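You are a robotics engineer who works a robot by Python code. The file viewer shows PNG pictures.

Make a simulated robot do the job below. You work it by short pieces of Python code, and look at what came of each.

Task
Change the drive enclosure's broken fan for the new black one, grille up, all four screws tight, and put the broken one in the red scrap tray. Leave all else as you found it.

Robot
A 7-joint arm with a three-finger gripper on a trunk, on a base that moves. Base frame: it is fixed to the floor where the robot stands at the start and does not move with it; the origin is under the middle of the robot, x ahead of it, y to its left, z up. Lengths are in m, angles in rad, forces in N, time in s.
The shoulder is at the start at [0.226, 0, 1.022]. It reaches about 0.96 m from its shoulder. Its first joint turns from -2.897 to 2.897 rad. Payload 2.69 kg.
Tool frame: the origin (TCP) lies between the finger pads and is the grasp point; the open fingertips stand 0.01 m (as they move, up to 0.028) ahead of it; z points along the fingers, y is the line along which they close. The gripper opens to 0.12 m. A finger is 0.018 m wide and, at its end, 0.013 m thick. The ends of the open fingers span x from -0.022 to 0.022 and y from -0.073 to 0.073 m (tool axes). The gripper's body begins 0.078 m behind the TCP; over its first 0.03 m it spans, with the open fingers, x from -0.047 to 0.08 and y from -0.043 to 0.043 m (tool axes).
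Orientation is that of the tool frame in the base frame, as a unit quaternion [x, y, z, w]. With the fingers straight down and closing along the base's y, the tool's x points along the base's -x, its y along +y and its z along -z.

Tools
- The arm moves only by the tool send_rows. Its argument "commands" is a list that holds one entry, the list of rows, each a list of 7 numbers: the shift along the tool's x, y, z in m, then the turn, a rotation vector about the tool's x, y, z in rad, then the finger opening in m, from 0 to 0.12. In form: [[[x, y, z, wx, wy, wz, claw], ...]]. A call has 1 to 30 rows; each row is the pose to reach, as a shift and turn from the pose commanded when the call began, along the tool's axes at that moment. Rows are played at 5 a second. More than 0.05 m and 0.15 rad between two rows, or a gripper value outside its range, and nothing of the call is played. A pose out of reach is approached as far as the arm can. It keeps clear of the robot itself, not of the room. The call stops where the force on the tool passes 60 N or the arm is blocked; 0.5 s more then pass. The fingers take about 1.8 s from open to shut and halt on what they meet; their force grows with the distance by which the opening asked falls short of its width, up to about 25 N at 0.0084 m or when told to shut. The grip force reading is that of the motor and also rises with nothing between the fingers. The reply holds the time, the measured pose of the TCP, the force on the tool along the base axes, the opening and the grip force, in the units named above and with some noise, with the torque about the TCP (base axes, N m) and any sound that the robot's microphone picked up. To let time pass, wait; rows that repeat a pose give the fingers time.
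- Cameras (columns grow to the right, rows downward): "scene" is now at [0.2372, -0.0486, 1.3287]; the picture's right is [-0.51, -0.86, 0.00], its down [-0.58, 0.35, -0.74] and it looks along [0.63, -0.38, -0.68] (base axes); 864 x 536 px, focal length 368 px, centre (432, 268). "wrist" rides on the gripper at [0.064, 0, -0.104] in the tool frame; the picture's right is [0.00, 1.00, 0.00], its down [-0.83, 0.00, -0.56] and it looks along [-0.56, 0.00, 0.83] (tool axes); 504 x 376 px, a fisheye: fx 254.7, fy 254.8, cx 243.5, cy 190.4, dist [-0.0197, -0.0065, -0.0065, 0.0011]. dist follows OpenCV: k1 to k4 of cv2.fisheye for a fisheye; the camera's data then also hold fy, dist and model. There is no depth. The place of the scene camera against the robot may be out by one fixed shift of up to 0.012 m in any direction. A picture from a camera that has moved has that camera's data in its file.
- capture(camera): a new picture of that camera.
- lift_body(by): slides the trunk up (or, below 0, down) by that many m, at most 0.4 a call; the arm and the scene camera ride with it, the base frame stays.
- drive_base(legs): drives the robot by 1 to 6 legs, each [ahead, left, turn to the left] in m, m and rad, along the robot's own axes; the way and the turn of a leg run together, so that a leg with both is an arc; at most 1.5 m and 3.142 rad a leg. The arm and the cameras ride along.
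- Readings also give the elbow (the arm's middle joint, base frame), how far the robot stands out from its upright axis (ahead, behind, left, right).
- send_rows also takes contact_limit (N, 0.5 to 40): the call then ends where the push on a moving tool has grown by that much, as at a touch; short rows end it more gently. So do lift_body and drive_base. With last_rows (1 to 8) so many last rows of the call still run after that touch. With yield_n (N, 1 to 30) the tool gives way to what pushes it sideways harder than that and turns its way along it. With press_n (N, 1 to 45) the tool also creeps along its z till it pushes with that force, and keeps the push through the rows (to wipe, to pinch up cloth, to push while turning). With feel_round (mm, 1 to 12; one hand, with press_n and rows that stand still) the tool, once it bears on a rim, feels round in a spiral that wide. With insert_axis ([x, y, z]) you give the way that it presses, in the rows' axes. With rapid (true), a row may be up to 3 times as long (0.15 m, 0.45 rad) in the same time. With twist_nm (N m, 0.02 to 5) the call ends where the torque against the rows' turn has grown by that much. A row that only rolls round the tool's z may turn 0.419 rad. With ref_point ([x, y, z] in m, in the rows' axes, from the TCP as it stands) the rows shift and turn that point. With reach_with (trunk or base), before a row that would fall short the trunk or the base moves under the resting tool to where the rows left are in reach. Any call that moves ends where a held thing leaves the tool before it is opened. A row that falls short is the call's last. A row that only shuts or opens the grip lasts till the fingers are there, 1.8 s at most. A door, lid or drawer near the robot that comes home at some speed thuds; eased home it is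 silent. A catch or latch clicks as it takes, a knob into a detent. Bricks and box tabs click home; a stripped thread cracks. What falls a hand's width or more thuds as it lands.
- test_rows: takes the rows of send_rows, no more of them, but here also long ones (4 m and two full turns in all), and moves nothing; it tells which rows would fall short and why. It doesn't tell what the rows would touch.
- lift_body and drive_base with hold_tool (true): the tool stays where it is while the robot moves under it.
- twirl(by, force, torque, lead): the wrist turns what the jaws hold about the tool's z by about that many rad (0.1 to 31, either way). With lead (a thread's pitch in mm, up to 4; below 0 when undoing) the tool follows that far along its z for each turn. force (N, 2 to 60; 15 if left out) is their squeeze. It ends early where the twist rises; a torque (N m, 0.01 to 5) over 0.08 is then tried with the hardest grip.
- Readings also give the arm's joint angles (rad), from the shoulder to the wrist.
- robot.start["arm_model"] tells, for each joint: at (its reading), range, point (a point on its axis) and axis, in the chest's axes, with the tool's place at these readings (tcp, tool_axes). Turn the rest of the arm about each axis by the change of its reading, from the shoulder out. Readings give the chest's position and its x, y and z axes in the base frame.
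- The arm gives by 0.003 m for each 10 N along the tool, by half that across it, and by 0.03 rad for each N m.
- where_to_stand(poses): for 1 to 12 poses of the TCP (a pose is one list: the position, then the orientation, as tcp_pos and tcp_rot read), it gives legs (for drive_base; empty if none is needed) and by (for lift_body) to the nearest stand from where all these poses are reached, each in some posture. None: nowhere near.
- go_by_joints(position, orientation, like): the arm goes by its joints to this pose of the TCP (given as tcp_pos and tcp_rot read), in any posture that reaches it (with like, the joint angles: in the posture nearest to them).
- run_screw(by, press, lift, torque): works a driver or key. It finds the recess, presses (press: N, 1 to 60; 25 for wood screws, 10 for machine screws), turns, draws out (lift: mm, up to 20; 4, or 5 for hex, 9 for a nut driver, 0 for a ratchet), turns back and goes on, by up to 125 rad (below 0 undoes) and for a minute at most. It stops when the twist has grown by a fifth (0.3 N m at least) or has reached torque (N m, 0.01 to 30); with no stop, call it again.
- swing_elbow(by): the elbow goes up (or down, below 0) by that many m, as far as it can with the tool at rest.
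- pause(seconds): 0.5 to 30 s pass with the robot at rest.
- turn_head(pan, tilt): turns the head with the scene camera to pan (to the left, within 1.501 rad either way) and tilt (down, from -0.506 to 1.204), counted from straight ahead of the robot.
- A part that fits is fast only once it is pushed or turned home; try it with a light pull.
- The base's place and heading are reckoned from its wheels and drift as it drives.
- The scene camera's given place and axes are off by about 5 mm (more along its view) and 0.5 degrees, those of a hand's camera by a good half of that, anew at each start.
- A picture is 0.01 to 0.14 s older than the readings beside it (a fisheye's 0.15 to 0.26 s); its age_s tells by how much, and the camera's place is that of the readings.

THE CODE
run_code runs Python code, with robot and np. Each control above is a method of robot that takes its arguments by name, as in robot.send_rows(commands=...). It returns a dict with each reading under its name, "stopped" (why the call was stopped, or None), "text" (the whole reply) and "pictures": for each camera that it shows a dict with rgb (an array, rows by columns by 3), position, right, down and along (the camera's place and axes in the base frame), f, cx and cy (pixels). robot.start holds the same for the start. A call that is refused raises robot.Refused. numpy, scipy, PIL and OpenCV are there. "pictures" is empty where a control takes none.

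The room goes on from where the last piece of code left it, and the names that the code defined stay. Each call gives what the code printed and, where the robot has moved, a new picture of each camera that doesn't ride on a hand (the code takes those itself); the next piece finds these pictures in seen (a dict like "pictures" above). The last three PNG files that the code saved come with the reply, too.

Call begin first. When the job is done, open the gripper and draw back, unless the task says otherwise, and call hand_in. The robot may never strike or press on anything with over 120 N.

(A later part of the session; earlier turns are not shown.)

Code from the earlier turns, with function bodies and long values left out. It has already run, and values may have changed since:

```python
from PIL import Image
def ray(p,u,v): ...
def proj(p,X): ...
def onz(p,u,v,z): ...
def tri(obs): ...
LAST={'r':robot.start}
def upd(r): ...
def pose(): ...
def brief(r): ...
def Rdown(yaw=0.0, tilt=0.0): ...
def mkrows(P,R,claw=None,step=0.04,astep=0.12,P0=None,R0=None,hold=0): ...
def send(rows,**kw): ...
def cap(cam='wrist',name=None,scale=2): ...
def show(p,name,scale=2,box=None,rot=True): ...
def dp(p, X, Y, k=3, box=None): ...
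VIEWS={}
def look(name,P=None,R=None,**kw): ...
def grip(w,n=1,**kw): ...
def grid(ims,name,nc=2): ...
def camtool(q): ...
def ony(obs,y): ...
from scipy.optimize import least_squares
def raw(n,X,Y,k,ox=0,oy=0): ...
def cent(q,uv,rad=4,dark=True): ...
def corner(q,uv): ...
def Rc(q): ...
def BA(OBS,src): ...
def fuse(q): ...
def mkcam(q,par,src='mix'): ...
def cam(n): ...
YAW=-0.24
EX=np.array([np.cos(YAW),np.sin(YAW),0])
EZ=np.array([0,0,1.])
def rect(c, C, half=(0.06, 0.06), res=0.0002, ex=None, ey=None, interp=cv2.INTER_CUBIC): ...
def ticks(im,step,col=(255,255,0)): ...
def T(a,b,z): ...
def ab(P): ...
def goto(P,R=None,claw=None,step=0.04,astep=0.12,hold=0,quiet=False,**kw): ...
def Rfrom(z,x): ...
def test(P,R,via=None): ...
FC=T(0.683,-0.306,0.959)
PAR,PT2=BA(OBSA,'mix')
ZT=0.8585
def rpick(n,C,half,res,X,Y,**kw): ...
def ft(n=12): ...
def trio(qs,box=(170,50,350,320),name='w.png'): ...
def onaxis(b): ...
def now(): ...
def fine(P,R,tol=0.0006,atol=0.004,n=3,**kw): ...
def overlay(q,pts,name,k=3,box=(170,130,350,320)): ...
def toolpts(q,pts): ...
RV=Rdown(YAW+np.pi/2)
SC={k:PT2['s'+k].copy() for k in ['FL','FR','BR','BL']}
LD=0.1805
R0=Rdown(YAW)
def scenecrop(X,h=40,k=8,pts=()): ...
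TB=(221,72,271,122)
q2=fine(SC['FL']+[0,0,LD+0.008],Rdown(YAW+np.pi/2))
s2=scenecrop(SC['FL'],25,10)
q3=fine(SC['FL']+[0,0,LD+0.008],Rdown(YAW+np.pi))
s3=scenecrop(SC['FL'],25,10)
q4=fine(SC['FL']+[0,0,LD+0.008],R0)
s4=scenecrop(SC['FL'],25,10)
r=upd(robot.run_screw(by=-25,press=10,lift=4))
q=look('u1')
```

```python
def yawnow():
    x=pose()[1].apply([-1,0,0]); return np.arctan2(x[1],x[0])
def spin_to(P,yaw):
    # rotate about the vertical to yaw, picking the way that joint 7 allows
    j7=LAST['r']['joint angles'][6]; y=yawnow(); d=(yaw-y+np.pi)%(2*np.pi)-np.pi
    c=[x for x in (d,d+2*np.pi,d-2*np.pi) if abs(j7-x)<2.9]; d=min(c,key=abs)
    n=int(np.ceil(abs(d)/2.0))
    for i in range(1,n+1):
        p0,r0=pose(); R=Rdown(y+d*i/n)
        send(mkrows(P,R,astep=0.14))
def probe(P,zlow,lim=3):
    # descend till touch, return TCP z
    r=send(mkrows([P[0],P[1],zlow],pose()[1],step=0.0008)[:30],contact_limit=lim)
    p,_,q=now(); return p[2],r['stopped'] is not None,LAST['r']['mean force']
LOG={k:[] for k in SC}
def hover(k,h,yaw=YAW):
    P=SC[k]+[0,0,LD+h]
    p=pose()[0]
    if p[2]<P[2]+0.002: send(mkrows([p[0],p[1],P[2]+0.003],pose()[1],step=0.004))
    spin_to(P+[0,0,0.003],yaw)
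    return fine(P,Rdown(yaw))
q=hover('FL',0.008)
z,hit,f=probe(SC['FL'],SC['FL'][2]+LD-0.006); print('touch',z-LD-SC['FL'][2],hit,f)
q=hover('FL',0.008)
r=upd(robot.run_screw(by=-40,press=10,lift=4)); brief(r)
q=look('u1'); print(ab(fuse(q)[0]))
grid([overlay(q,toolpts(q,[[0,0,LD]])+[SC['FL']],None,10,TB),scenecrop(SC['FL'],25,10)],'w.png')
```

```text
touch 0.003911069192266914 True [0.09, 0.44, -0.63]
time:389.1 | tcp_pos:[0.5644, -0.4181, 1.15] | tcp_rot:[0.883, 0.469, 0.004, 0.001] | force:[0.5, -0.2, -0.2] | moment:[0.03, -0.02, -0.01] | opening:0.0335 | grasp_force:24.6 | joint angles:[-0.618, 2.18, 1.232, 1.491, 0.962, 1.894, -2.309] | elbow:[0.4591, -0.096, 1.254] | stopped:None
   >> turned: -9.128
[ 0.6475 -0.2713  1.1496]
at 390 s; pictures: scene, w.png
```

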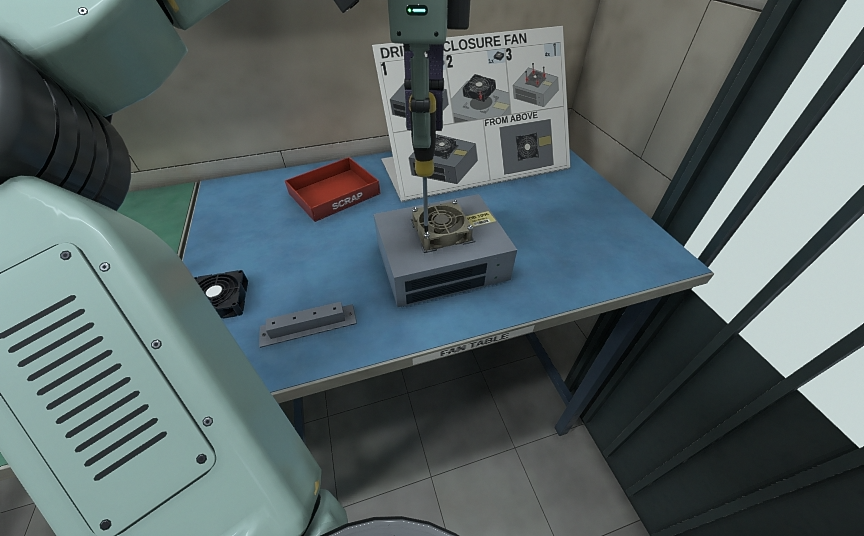

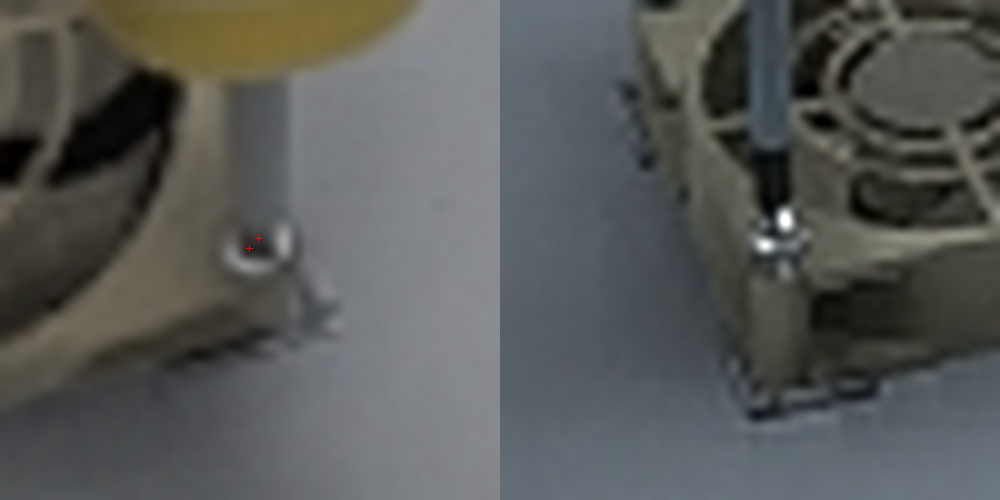

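```python
def undo_step(k,h,by=-40):
    q=hover(k,h+0.005)
    z,hit,f=probe(SC[k],SC[k][2]+LD-0.004); t=z-LD-SC[k][2]
    q=hover(k,max(t,0)+0.005)
    r=upd(robot.run_screw(by=by,press=10,lift=4))
    extra=[l for l in r['text'].split('\n') if not any(l.startswith(x) for x in ['time','tcp_','force','moment','opening','grasp','joint','elbow','trunk','robot x','stands','chest','head pan'])]
    q=look('u1'); p,rr=fuse(q); tp=p+rr.apply([0,0,LD])-SC[k]
    print(k,'touch before %.4f'%t,hit,'|',extra,r['stopped'],'| tip end',ab(tp),'open',r['opening'],'t',r['time'])
    LOG[k].append((t,r.get('turned'),tp[2]))
    return q,r,tp[2]
ims=[];ss=[]
h=0.008
for i in range(2):
    q,r,h=undo_step('FL',h)
    ims.append(overlay(q,toolpts(q,[[0,0,LD]]),None,10,TB)); ss.append(scenecrop(SC['FL'],25,10))
    if r['stopped']: break
grid(ims+ss,'w.png',len(ims))
```

```text
FL touch before 0.0049 True | ['mean force: [0.31, -0.07, 3.66]', 'turned: 0.0', 'stopped: the bit has found no recess'] the bit has found no recess | tip end [-0.0006 -0.001   0.0065] open 0.0335 t 440.3
at 441 s; pictures: scene, w.png
```

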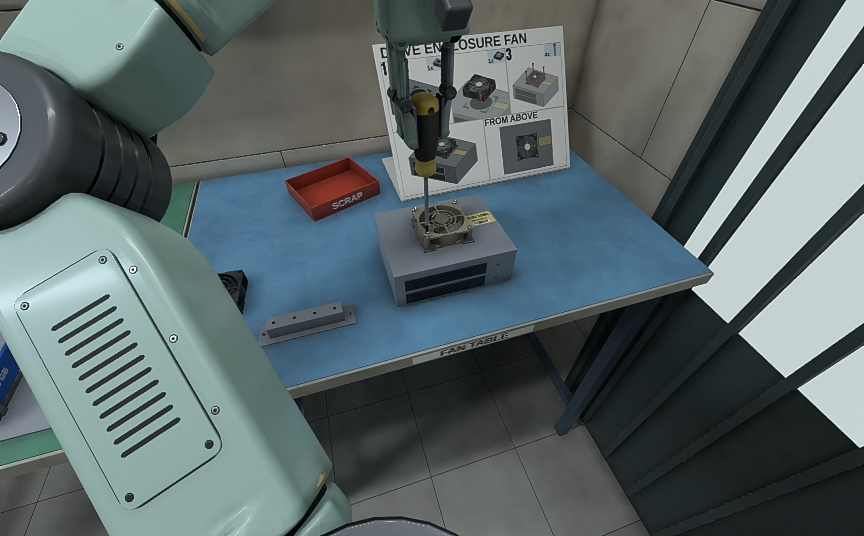

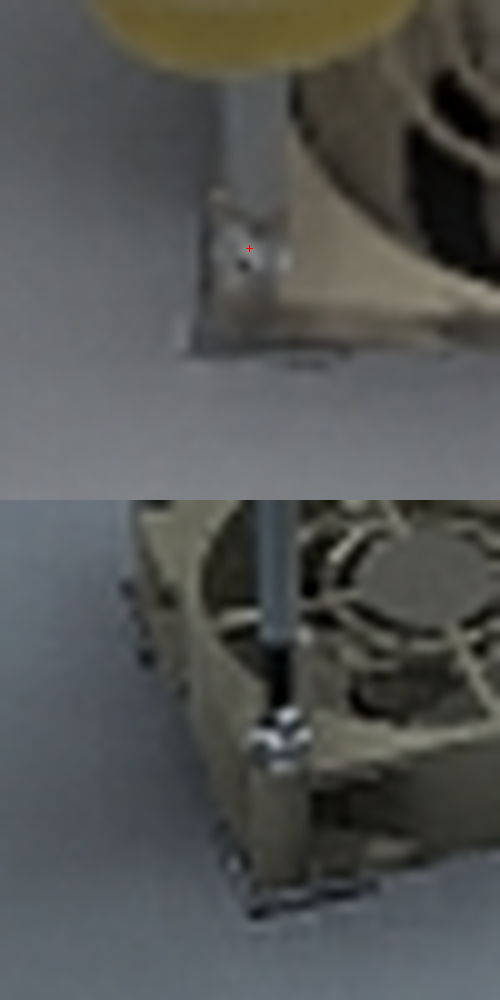

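```python
q=hover('FL',0.02)
def avgcap(camn,n=4):
    ps=[cap(camn) for i in range(n)]; p=dict(ps[-1]); p['rgb']=np.mean([x['rgb'] for x in ps],0).round().astype(np.uint8); return p
goto(T(0.60,-0.22,1.16),R0,quiet=True)
q=look('v1'); q['rgb']=avgcap('wrist')['rgb']
sp=avgcap('scene',6)
def scrop(sp,X,h=40,k=8):
    c=proj(sp,X); x0,y0=int(c[0]-h),int(c[1]-h)
    return Image.fromarray(sp['rgb']).crop((x0,y0,x0+2*h,y0+2*h)).resize((2*h*k,2*h*k),Image.LANCZOS)
grid([overlay(q,toolpts(q,[[0,0,LD]])+list(SC.values()),None,5,(140,50,300,210)),scrop(sp,FC,40,10)],'w.png')
```

```text
at 448 s; pictures: scene, w.png
```

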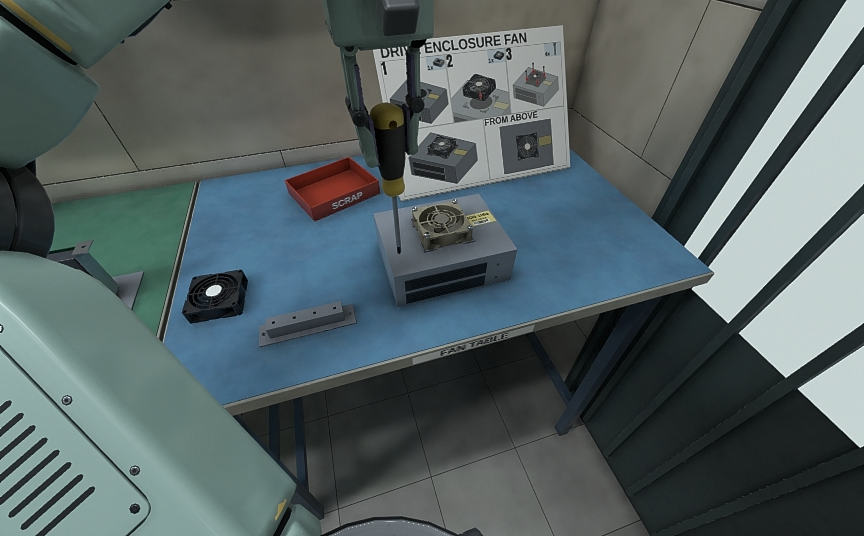

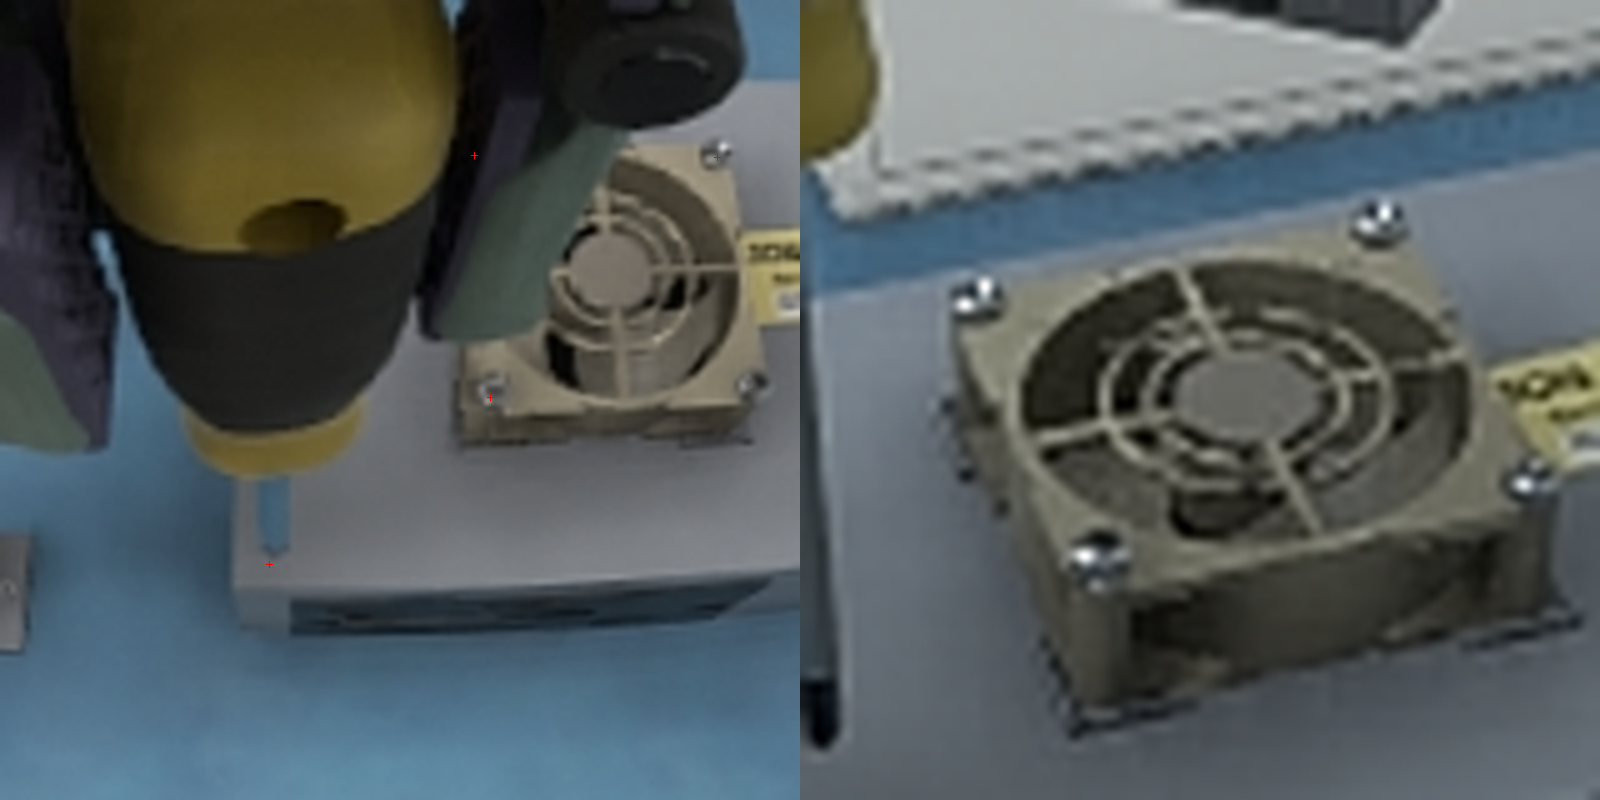

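```python
ST=T(0.615,-0.238,1.152)
def blob(sp,X,w=7,up=9,dn=7):
    c=proj(sp,X); g=sp['rgb'].astype(float).mean(2); u0,v0=int(round(c[0])),int(round(c[1]))
    sub=g[v0-up-6:v0+dn,u0-w:u0+w+1]; yy,xx=np.mgrid[v0-up-6:v0+dn,u0-w:u0+w+1]
    bg=np.median(sub); wt=np.clip((bg*0.62-sub)/(bg*0.4),0,1)
    return np.array([(wt*xx).sum(),(wt*yy).sum()])/wt.sum(),wt.sum()
TIP=np.array([0,0,LD])
def tipobs(yaw):
    spin_to(ST,yaw); goto(ST,Rdown(yaw),hold=1,quiet=True)
    p,r,q=now(); sp=avgcap('scene',3); uv,m=blob(sp,p+r.apply([0,0,LD-0.007]))
    return dict(p=p,r=r,sp=sp,uv=uv,m=m,q=q)
TO=[tipobs(YAW+k*np.pi/2) for k in range(4)]
def fit_tip(TO,bias=None):
    def res(x):
        b=x[2:4] if bias is None else np.array([bias[0],x[3]])
        e=[(proj(o['sp'],o['p']+o['r'].apply([x[0],x[1],LD-0.007]))+b-o['uv'])*[1,0.6] for o in TO]
        return np.r_[np.concatenate(e),x[2]*1e-3]
    f=least_squares(res,np.zeros(4),x_scale=[1e-3,1e-3,1,1]); return f.x,f.fun
x,e=fit_tip(TO); print(x,e,[o['m'] for o in TO]); BIAS=x[2:4].copy()
TIP=np.array([x[0]*1.04,x[1]*1.04,LD])
grid([scrop(o['sp'],ST-[0,0,LD],18,8) for o in TO]+[overlay(o['q'],toolpts(o['q'],[TIP]),None,8,(228,80,264,116)) for o in TO],'w.png',4)
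```

```text
[-0.0038 -0.0007  2.109   0.3411] [-0.1712 -0.6175  0.4183  0.2036 -0.2395  0.4387 -0.0076 -0.0248  0.0021] [np.float64(17.192329020332718), np.float64(16.55074906367041), np.float64(18.41814159292035), np.float64(18.21770833333333)]
at 461 s; pictures: scene, w.png
```

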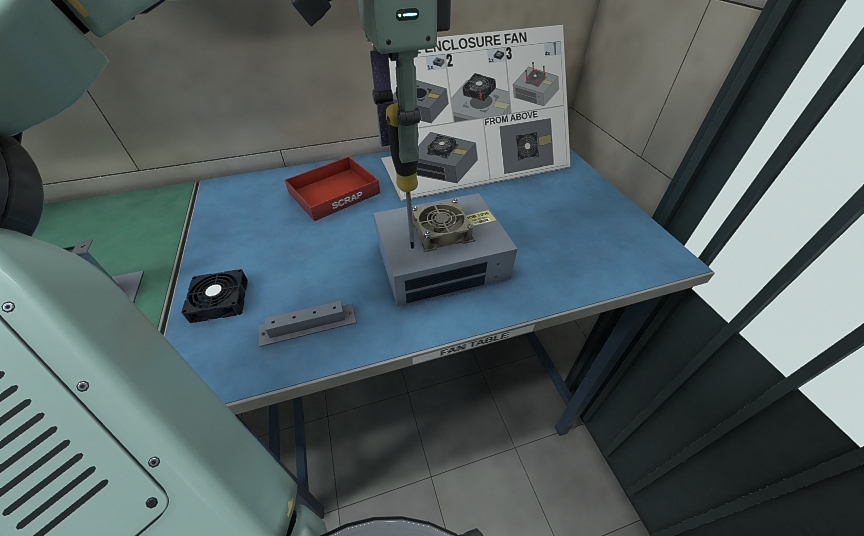

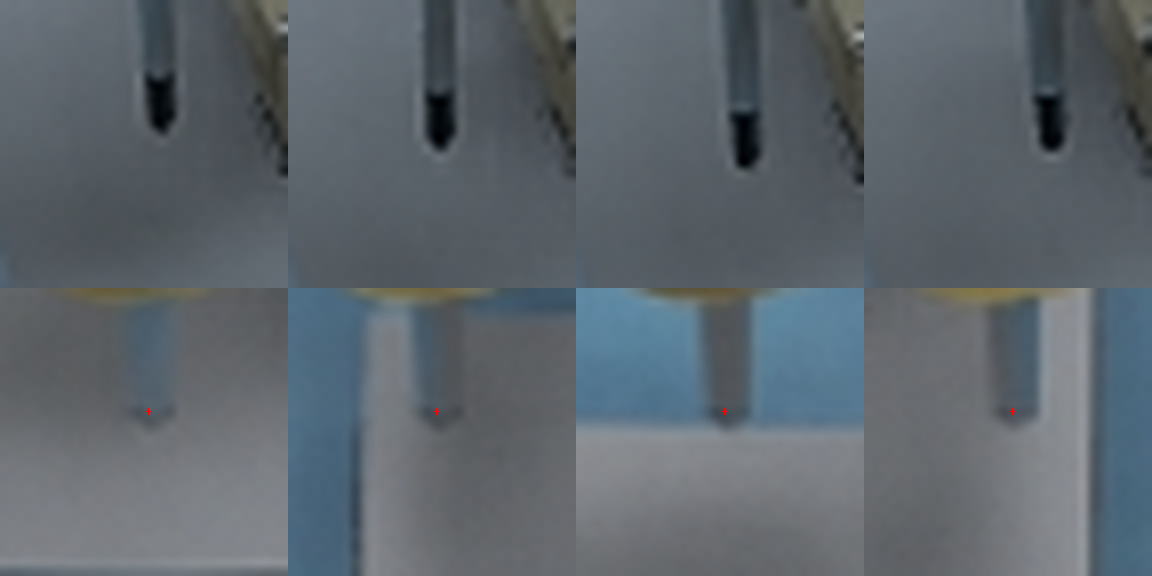

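```python
def collar(q):
    a=q['rgb'].astype(float); y=(a[...,0]+a[...,1])/2-a[...,2]; s=y/(a.mean(2)+5)
    col=s[95:135,243:249].mean(1); th=0.5*(np.max(col)+np.median(col[:6])); i=np.argmax(col>th)
    return 95+i-(col[i]-th)/(col[i]-col[i-1])
def meas_tip(yaws=(0,1)):
    global TIP
    p=pose()[0]
    if p[2]<1.161: send(mkrows([p[0],p[1],1.162],pose()[1],step=0.004))
    spin_to(np.array([ST[0],ST[1],1.162]),yawnow()+1e-3)
    TO=[tipobs(YAW+k*np.pi/2) for k in yaws]
    x,e=fit_tip(TO,BIAS); TIP=np.array([x[0]*1.04,x[1]*1.04,LD])
    print('  tip',TIP[:2]*1000,'dv %.2f'%x[3],'res %.2f'%np.abs(e).max(),'blob',[round(o['m']) for o in TO],'collar %.2f'%collar(TO[-1]['q']))
    send(mkrows([ST[0],ST[1],1.162],pose()[1],step=0.004))
def hover(k,h,yaw=YAW+np.pi/2):
    R=Rdown(yaw); P=SC[k]+[0,0,h]-R.apply(TIP)
    p=pose()[0]; zt=max(P[2]+0.002,p[2])
    if p[2]<zt: send(mkrows([p[0],p[1],zt],pose()[1],step=0.004))
    spin_to(np.array([P[0],P[1],zt]),yaw)
    goto(P,R,step=0.005,quiet=True)
    return fine(P,R)
def screw_call(k,by,h=0.012,probe_first=True,**kw):
    q=hover(k,h); t=np.nan
    if probe_first:
        p=fuse(q)[0]; z,hit,f=probe(p,SC[k][2]+LD-0.004); t=z-LD-SC[k][2]
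        q=hover(k,max(t,0)+0.007)
    r=upd(robot.run_screw(by=by,press=kw.pop('press',10),lift=4,**kw))
    extra=[l for l in r['text'].split('\n') if not any(l.startswith(x) for x in ['time','tcp_','force','moment','opening','grasp','joint','elbow','trunk','robot x','stands','chest','head pan'])]
    q=look('u1'); p,rr=fuse(q); tp=p+rr.apply(TIP)-SC[k]
    print(k,'touch %.1f'%(t*1000),'|',extra,'| tip end',ab(tp)*1000,'open',r['opening'],'t',r['time'])
    LOG[k].append((t,r.get('turned'),tp[2]))
    return r
print([collar(VIEWS[n]) for n in ['ha','v1']],collar(q4))
send(mkrows([ST[0],ST[1],1.162],pose()[1],step=0.004))
ss=[]
for i in range(2):
    r=screw_call('FL',-40); meas_tip(); ss.append(scrop(avgcap('scene'),SC['FL'],20,12))
    if r['stopped']: break
grid(ss,'w.png',3)
```

```text
[np.float64(112.78743149474725), np.float64(114.94507997669405)] 113.54786735035023
FL touch 3.5 | ['turned: -9.355'] | tip end [ -0.6975 -11.5304   3.0075] open 0.0335 t 536.3
  tip [1.5115 0.1849] dv -0.02 res 0.03 blob [17, 19] collar 112.29
FL touch 4.0 | ['turned: -0.314', 'stopped: the driver slides in the grip'] | tip end [-0.0305 -3.3308  2.1943] open 0.034 t 577.5
  tip [ 0.6871 -1.9372] dv -0.61 res 0.00 blob [21, 21] collar 109.36
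at 591 s; pictures: scene, w.png
```

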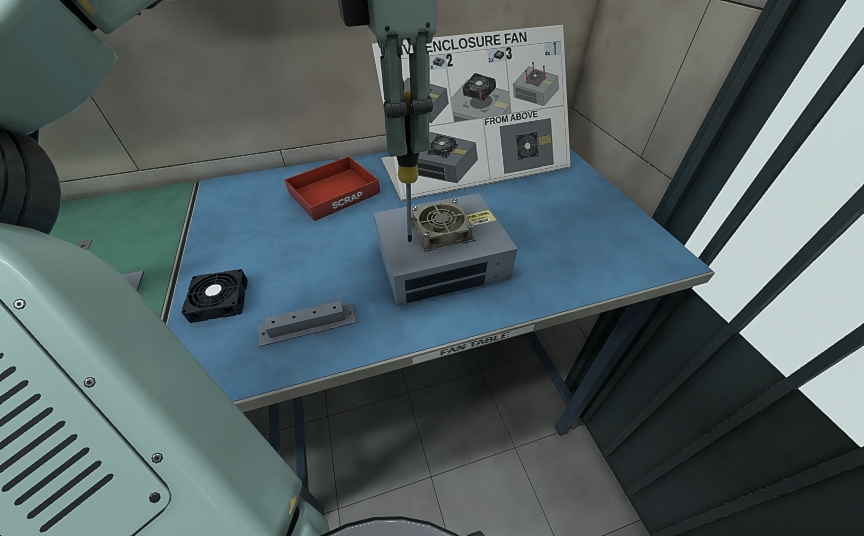

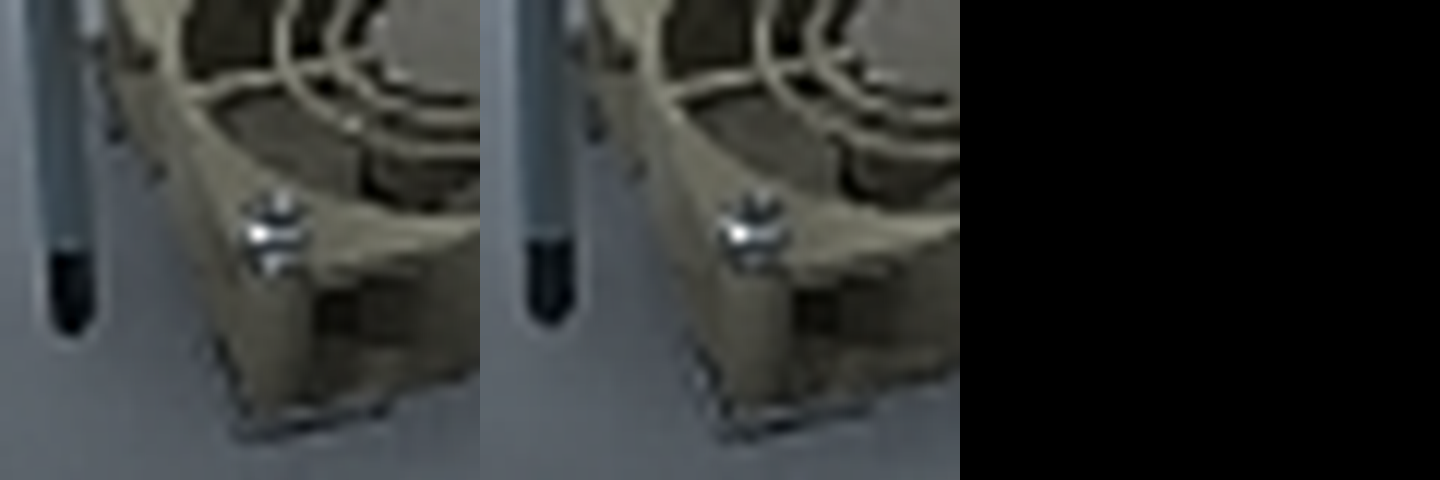

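```python
q=look('x'); brief(LAST['r'])
sp=avgcap('scene')
grid([overlay(x,toolpts(x,[[0,0,z] for z in [-0.027,0.08,LD]]),None,3,(160,70,330,260)) for x in (VIEWS['ha'],VIEWS['v1'],q)]+[scrop(sp,pose()[0]-[0,0,0.06],95,3)],'w.png',3)
print(LOG)
```

```text
time:591.1 | tcp_pos:[0.542, -0.3795, 1.1626] | tcp_rot:[-0.618, 0.786, 0.0, 0.0] | force:[0.2, 0.7, -0.6] | moment:[0.0, -0.01, 0.04] | opening:0.034 | grasp_force:25.3 | joint angles:[-0.731, 2.145, 1.098, 1.59, 0.935, 1.951, 0.433] | elbow:[0.4494, -0.0647, 1.2444] | stopped:None
   >> mean force: [0.27, 0.29, -0.9]
{'FL': [(np.float64(0.004883112081028762), 0.0, np.float64(0.006494633932687233)), (np.float64(0.003454148715664629), -9.355, np.float64(0.0030074659642649326)), (np.float64(0.004026789324543256), -0.314, np.float64(0.002194293576131656))], 'FR': [], 'BR': [], 'BL': []}
at 591 s; pictures: scene, w.png
```

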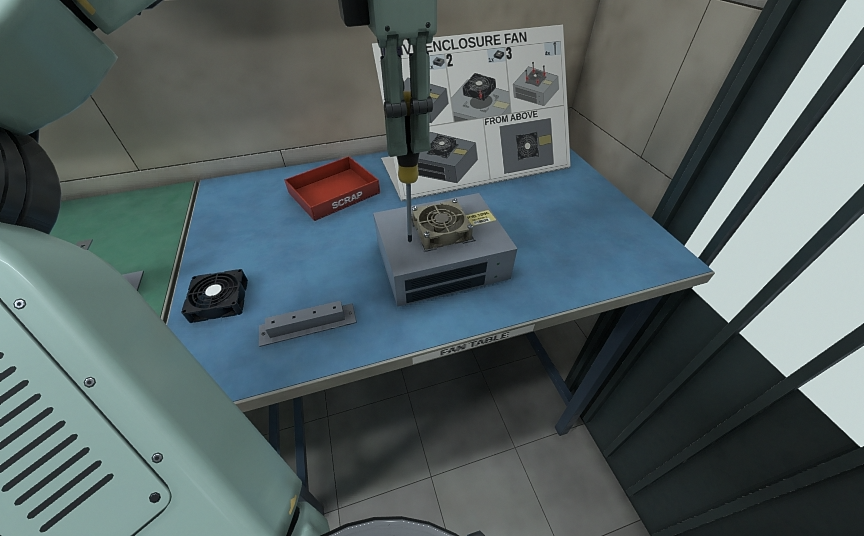

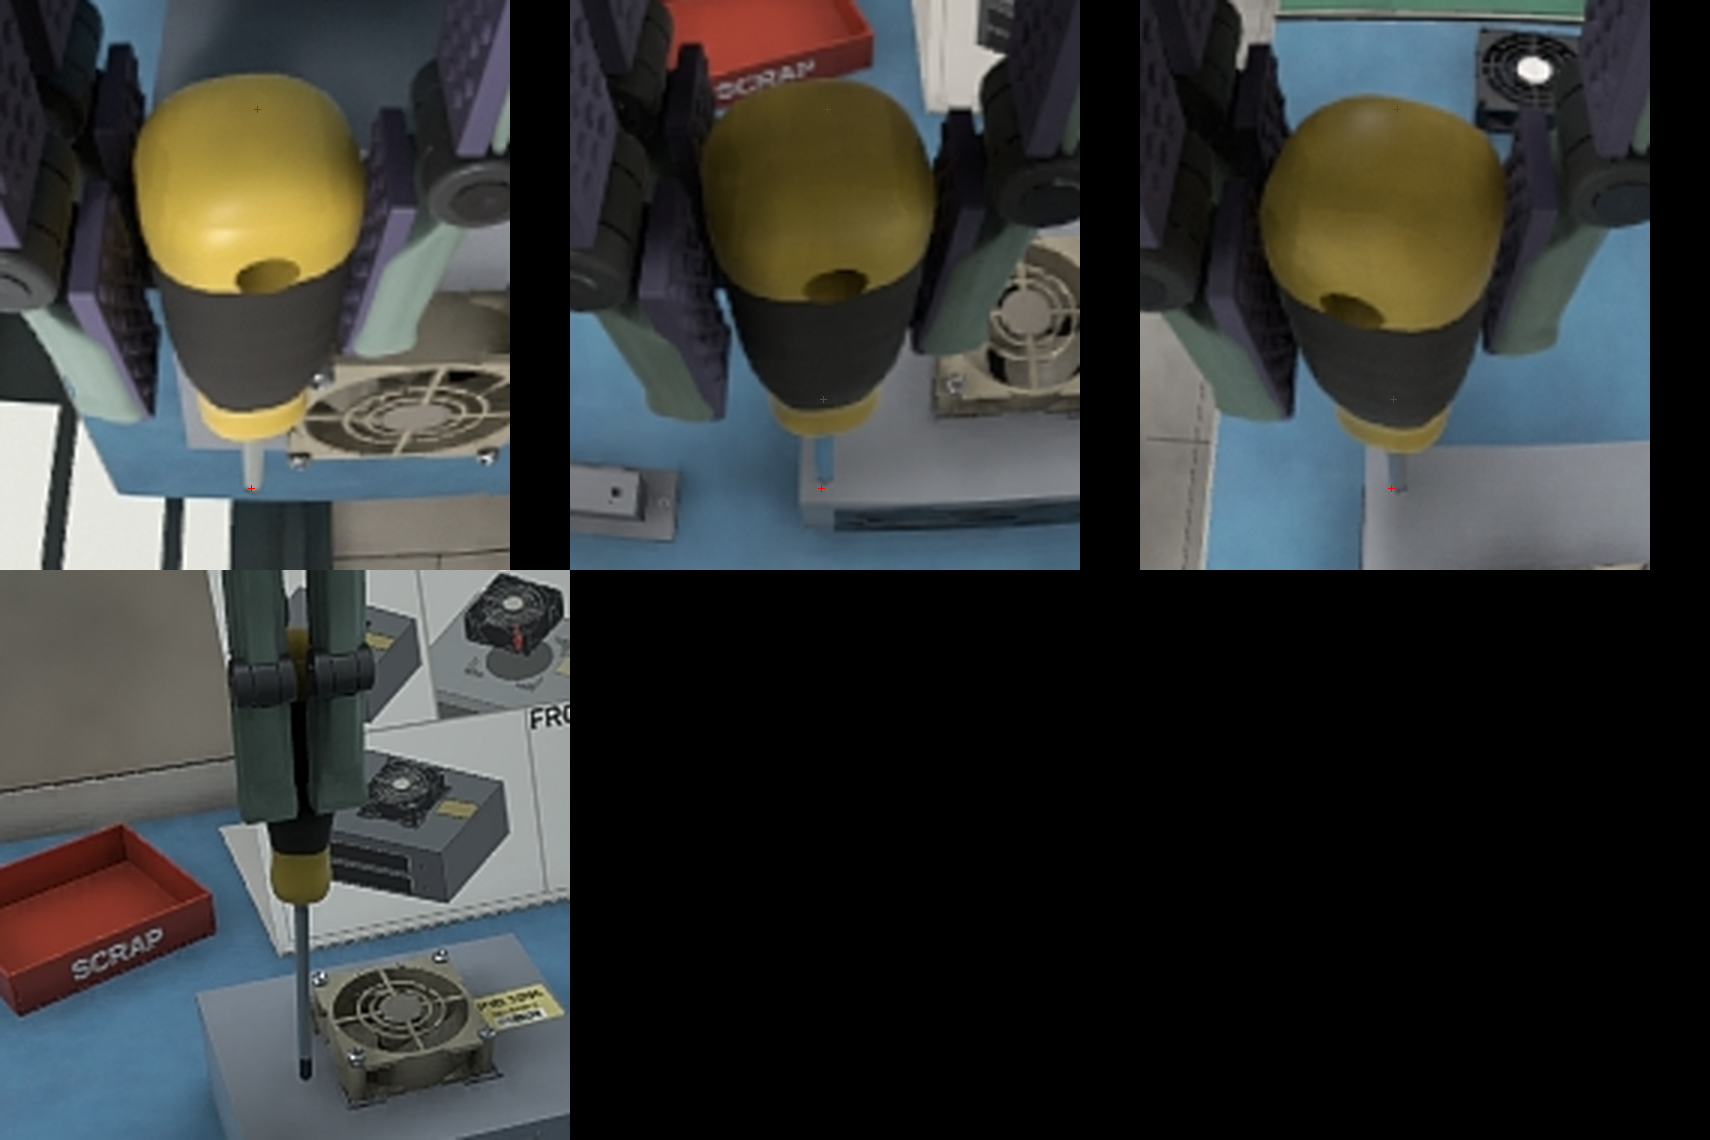

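```python
R1=Rdown(YAW+np.pi/2)
goto(T(0.68,-0.12,1.16),R1,quiet=True)
goto(T(0.70,-0.12,ZT+LD+0.012),R1,step=0.02,hold=1,quiet=True)
z,hit,f=probe(pose()[0],ZT+LD-0.008,2.5); print('table touch TCP z',z,z-ZT,hit,f)
r=grip(0.032,3); brief(r)
p0=pose()[0]
r=send(mkrows(p0-[0,0,0.016],R1,step=0.001,hold=2),contact_limit=20); brief(r); print(pose()[0]-p0)
qx=look('x')
overlay(qx,toolpts(qx,[[0,0,z] for z in [-0.027,0.08,LD]]),'w.png',3,(160,70,330,280));
```

```text
table touch TCP z 1.0385555486124318 0.18005554861243178 True [-0.19, 0.0, 0.45]
time:599.7 | tcp_pos:[0.6517, -0.284, 1.0386] | tcp_rot:[-0.618, 0.787, 0.001, -0.002] | force:[0.1, -0.6, -0.1] | moment:[0.0, -0.04, 0.03] | opening:0.034 | grasp_force:3.6 | joint angles:[-0.901, 1.922, 1.265, 1.625, 1.187, 1.84, 0.73] | elbow:[0.4644, 0.0047, 1.1627] | stopped:None
   >> mean force: [0.27, 0.03, 0.02]
   >> joints allow a turn about the tool's z of: [2.269, -3.84]
time:603.7 | tcp_pos:[0.6512, -0.2833, 1.0236] | tcp_rot:[-0.618, 0.786, -0.002, 0.0] | force:[-0.2, 0.6, 2.6] | moment:[0.01, 0.0, 0.01] | opening:0.0333 | grasp_force:2.1 | joint angles:[-0.916, 1.899, 1.276, 1.662, 1.206, 1.812, 0.719] | elbow:[0.4603, 0.0137, 1.1608] | stopped:None
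   >> mean force: [0.04, 0.01, 3.09]
   >> joints allow a turn about the tool's z of: [2.269, -3.84]
[-0.0005  0.0007 -0.015 ]
at 604 s; pictures: scene, w.png
```

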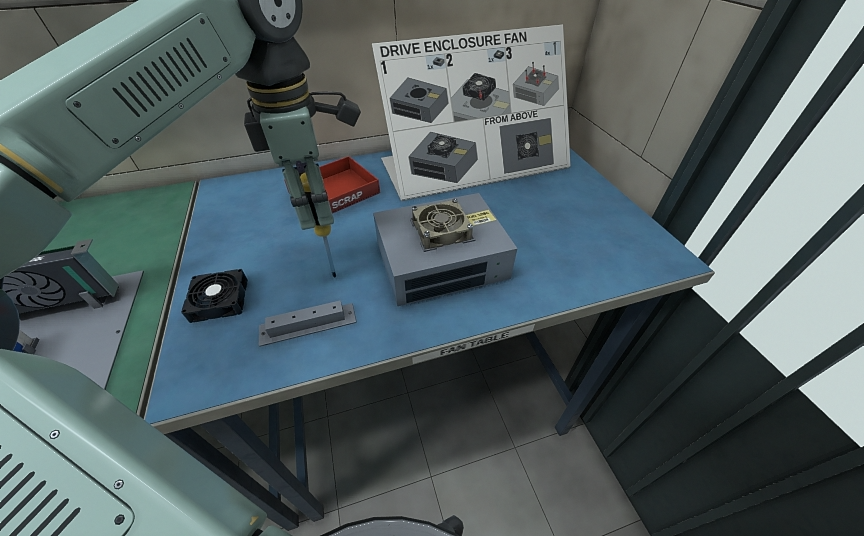

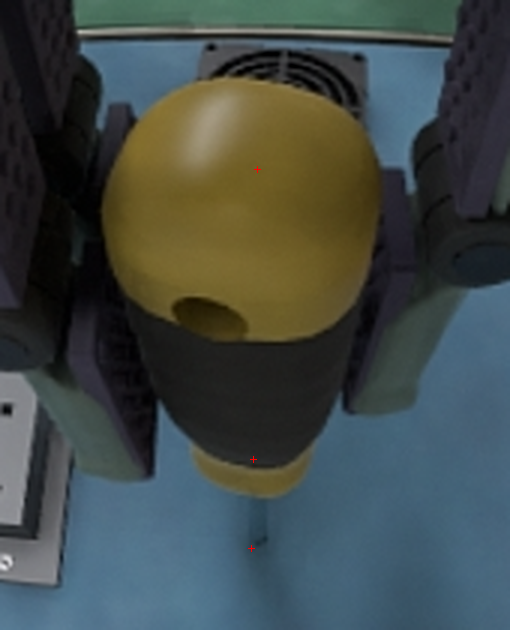

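```python
r=grip(0.0,2); print(r['opening'],r['mean force'])
p=pose()[0]; goto(p+[0,0,0.008],R1,step=0.003,hold=1,quiet=True)
z,hit,f=probe(pose()[0],p[2]-0.006,2.5); print('table touch',z-ZT,hit,f); LD=z-ZT
goto(T(0.68,-0.12,1.15),R1,step=0.02,quiet=True)
ST=T(0.615,-0.238,0.9715+LD); ZS=0.982+LD
def yblob(sp,X,w=14,h=12):
    c=proj(sp,X); a=sp['rgb'].astype(float); u0,v0=int(round(c[0])),int(round(c[1]))
    a=a[v0-h:v0+h,u0-w:u0+w+1]; yy,xx=np.mgrid[v0-h:v0+h,u0-w:u0+w+1]
    s=(np.minimum(a[...,0],a[...,1]*1.15)-a[...,2])/(a.mean(2)+8); wt=np.clip((s-0.3)/0.3,0,1)
    return np.array([(wt*xx).sum(),(wt*yy).sum()])/wt.sum()
def fit_col(TO,bias=None):
    zc=LD-0.113
    uv=[yblob(o['sp'],o['p']+o['r'].apply([0,0,zc])) for o in TO]
    def res(x):
        b=x[2] if bias is None else bias
        return np.r_[[proj(o['sp'],o['p']+o['r'].apply([x[0],x[1],zc]))[0]+b-w[0] for o,w in zip(TO,uv)],x[2]*1e-3]
    f=least_squares(res,np.zeros(3),x_scale=[1e-3,1e-3,1]); return f.x,f.fun
print('old',fit_col(TO) if False else '')
goto(np.array([ST[0],ST[1],ZS]),R1,quiet=True)
TO=[tipobs(YAW+k*np.pi/2) for k in (0,1,2,3)]
x,e=fit_tip(TO); print(x,e); xc,ec=fit_col(TO); print(xc,ec)
grid([scrop(o['sp'],o['p']-[0,0,0.06],90,3).crop((170,0,370,540)) for o in TO],'w.png',4)
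```

```text
0.0333 [-0.23, 0.02, 3.21]
table touch 0.166166872660499 True [-0.05, 0.01, 0.25]
old 
[ 0.0008 -0.0021  2.2352 -1.2268] [ 0.1549 -0.0923 -0.1546  0.066   0.1644 -0.059  -0.1647  0.0853  0.0022]
[ 0.0042 -0.001   2.0947] [ 0.1573 -0.1608  0.1614 -0.1579  0.0021]
at 628 s; pictures: scene, w.png
```

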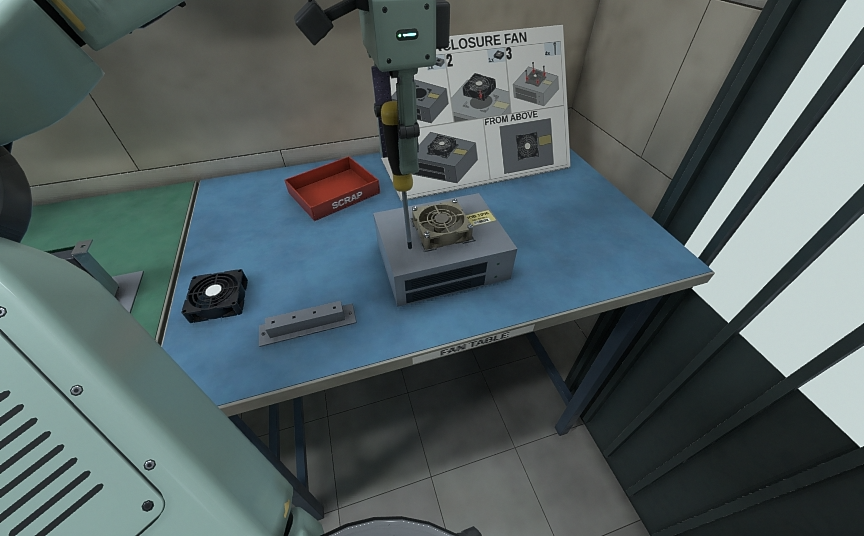

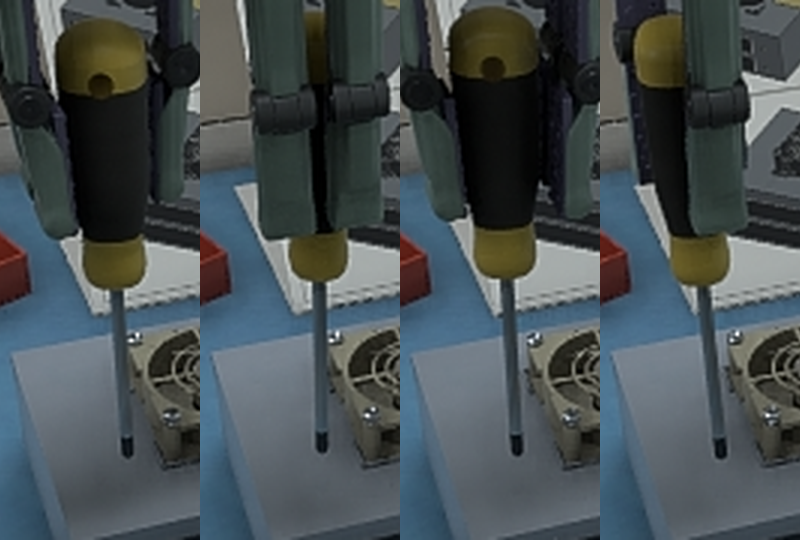

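```python
def elbow_up(z=1.15):
    e=LAST['r']['elbow'][2]
    if e<z-0.02: r=upd(robot.swing_elbow(by=float(min(z-e,0.35))))
    print('elbow',ab(np.array(LAST['r']['elbow'])),LAST['r']['joint angles'])
def driver_tool(xt,xc):
    A=np.array([xc[0],xc[1],LD-0.113]); B=np.array([xt[0],xt[1],LD-0.007]); d=(B-A)/np.linalg.norm(B-A)
    return B+0.007*d,d
def hand_for(tipW,uW,tipT,dT):
    # hand pose that puts the held driver on the line (tipW,uW), camera up
    Rw=Rfrom(uW,EZ); Rt=Rfrom(dT,[1,0,0]); R=Rw*Rt.inv()
    return tipW-R.apply(tipT),R
tipT,dT=driver_tool(x,xc); print(tipT,dT)
uW=T(0,-np.cos(0.066),-np.sin(0.066)); tipW=T(0.616,-0.3615,0.9398)
Pp,Rp=hand_for(tipW,uW,tipT,dT); print(ab(Pp))
goto(np.array([ST[0],ST[1],ZS]),Rdown(YAW+np.pi),quiet=True)
goto(T(0.62,-0.17,1.16),R1,quiet=True)
goto(T(0.62,-0.17,1.12),Rp,astep=0.08,quiet=True); elbow_up()
goto(Pp+[0,0,0.035],Rp,step=0.015,quiet=True); elbow_up(1.11)
q=fine(Pp+[0,0,0.025],Rp); show(q,'w.png',2)
```

```text
[ 0.0006 -0.0022  0.1662] [-0.032  -0.0105  0.9994]
[ 0.6155 -0.1954  0.9449]
elbow [0.2926 0.2114 1.1448] [-1.447, 1.876, 1.531, 1.944, -0.295, 1.08, 1.635]
elbow [0.3249 0.21   1.1108] [-1.351, 1.813, 1.855, 2.023, -0.304, 0.986, 1.977]
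at 648 s; pictures: scene, w.png
```

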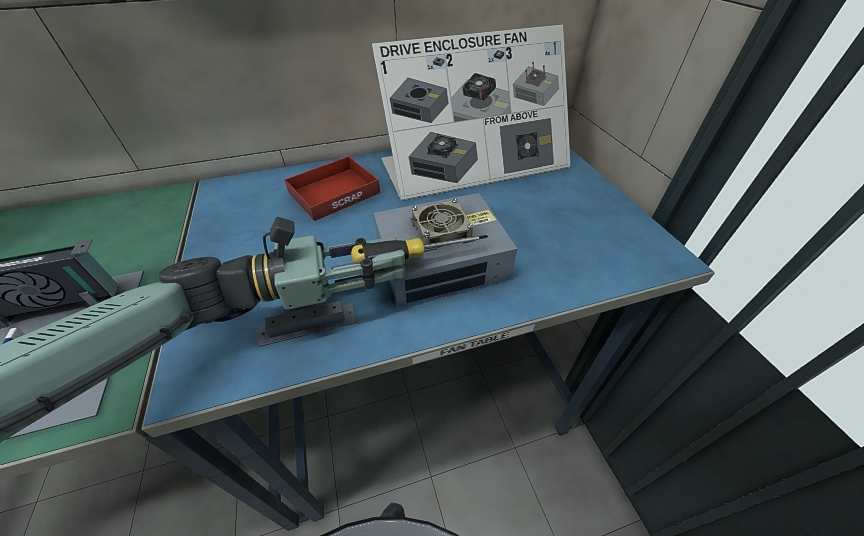

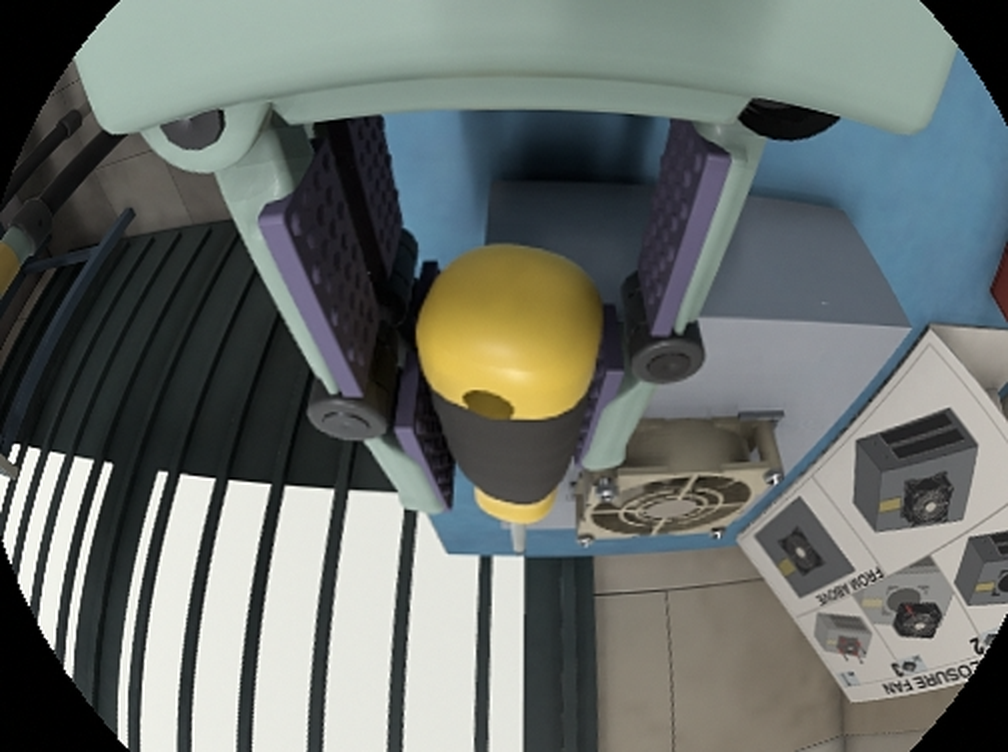

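```python
q=look('side1'); q['rgb']=avgcap('wrist')['rgb']
im=ticks(rect(cam(q),T(0.682,-0.2733,0.955),(0.025,0.055),0.0001,ex=EZ,ey=EX),50); im.save('w2.png')
r=goto(Pp+[0,0,0.004],Rp,step=0.002,contact_limit=2.5,quiet=True)
if not r['stopped']:
    fine(Pp+[0,0,0.004],Rp,contact_limit=2.5)
    r=goto(Pp-[0,0,0.003],Rp,step=0.0007,contact_limit=2.5)
print(ft(3)); p,rr,q0=now(); print(ab(p),ab(p+rr.apply(tipT)))
```

```text
time:657.5 | tcp_pos:[0.5524, -0.337, 0.9454] | tcp_rot:[-0.439, 0.569, -0.428, -0.548] | force:[-0.2, -1.6, -0.5] | moment:[-0.05, -0.03, 0.02] | opening:0.0333 | grasp_force:22.6 | joint angles:[-1.326, 1.759, 1.92, 2.004, -0.269, 0.976, 2.033] | elbow:[0.3711, 0.1247, 1.0908] | stopped:stopped in row 7: the force on the tool changed by as much as was asked; the commanded pose now lies on the row's line, as far along as the tool got
   >> joints allow a turn about the tool's z of: [2.094, -5.411]
   miss 0.0038 0.006
(array([ 0.3767, -0.36  ,  0.55  ]), array([-0.04  ,  0.0267,  0.01  ]))
[ 0.6164 -0.1961  0.9457] [ 0.6163 -0.3622  0.9407]
at 660 s; pictures: scene, w2.png
```

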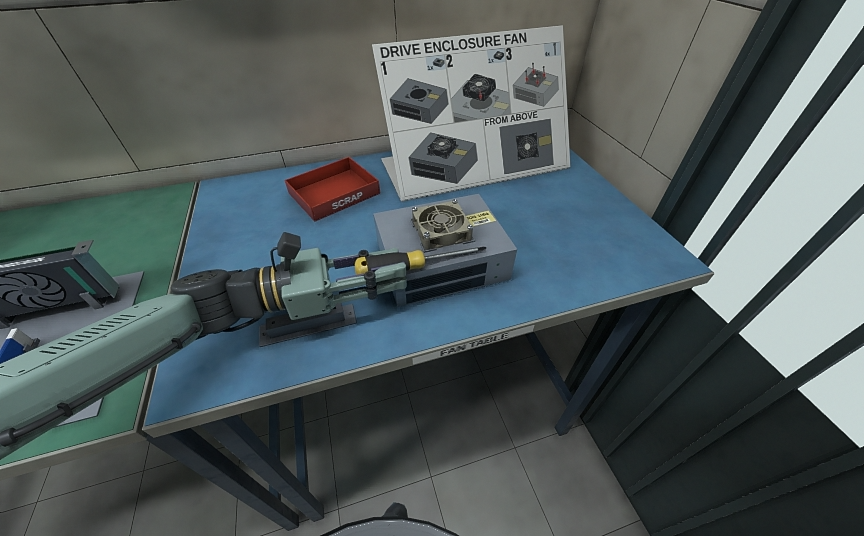

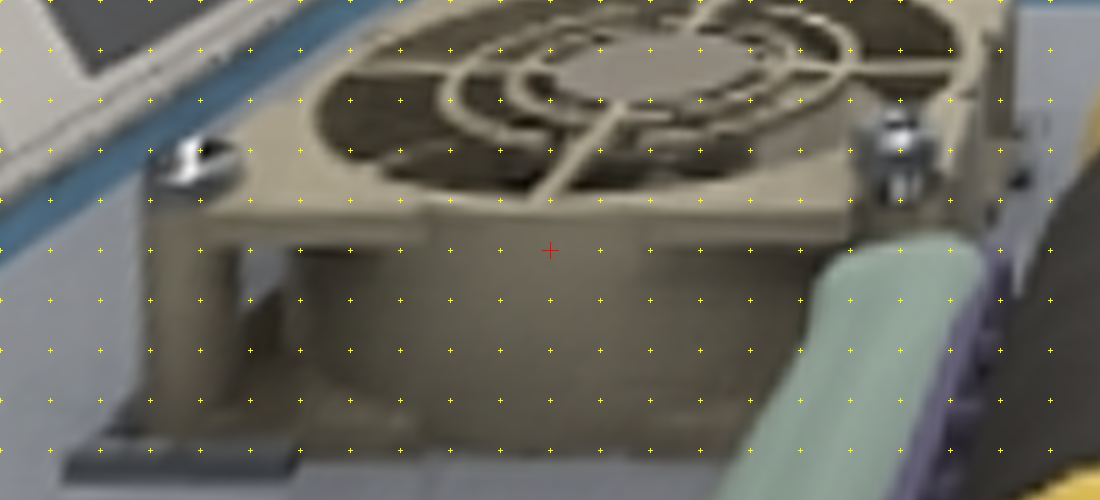

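```python
grip(0.034); grip(0.039); q1=look('t1'); upd(robot.pause(seconds=2)); q2=look('t2'); print(LAST['r']['mean force'])
grid([overlay(x,toolpts(x,[tipT,tipT-0.1*dT,tipT-0.208*dT]),None,3,(160,70,330,280)) for x in (q0,q1,q2)],'w.png',3)
```

```text
[0.05, -0.15, -0.01]
at 664 s; pictures: scene, w.png
```

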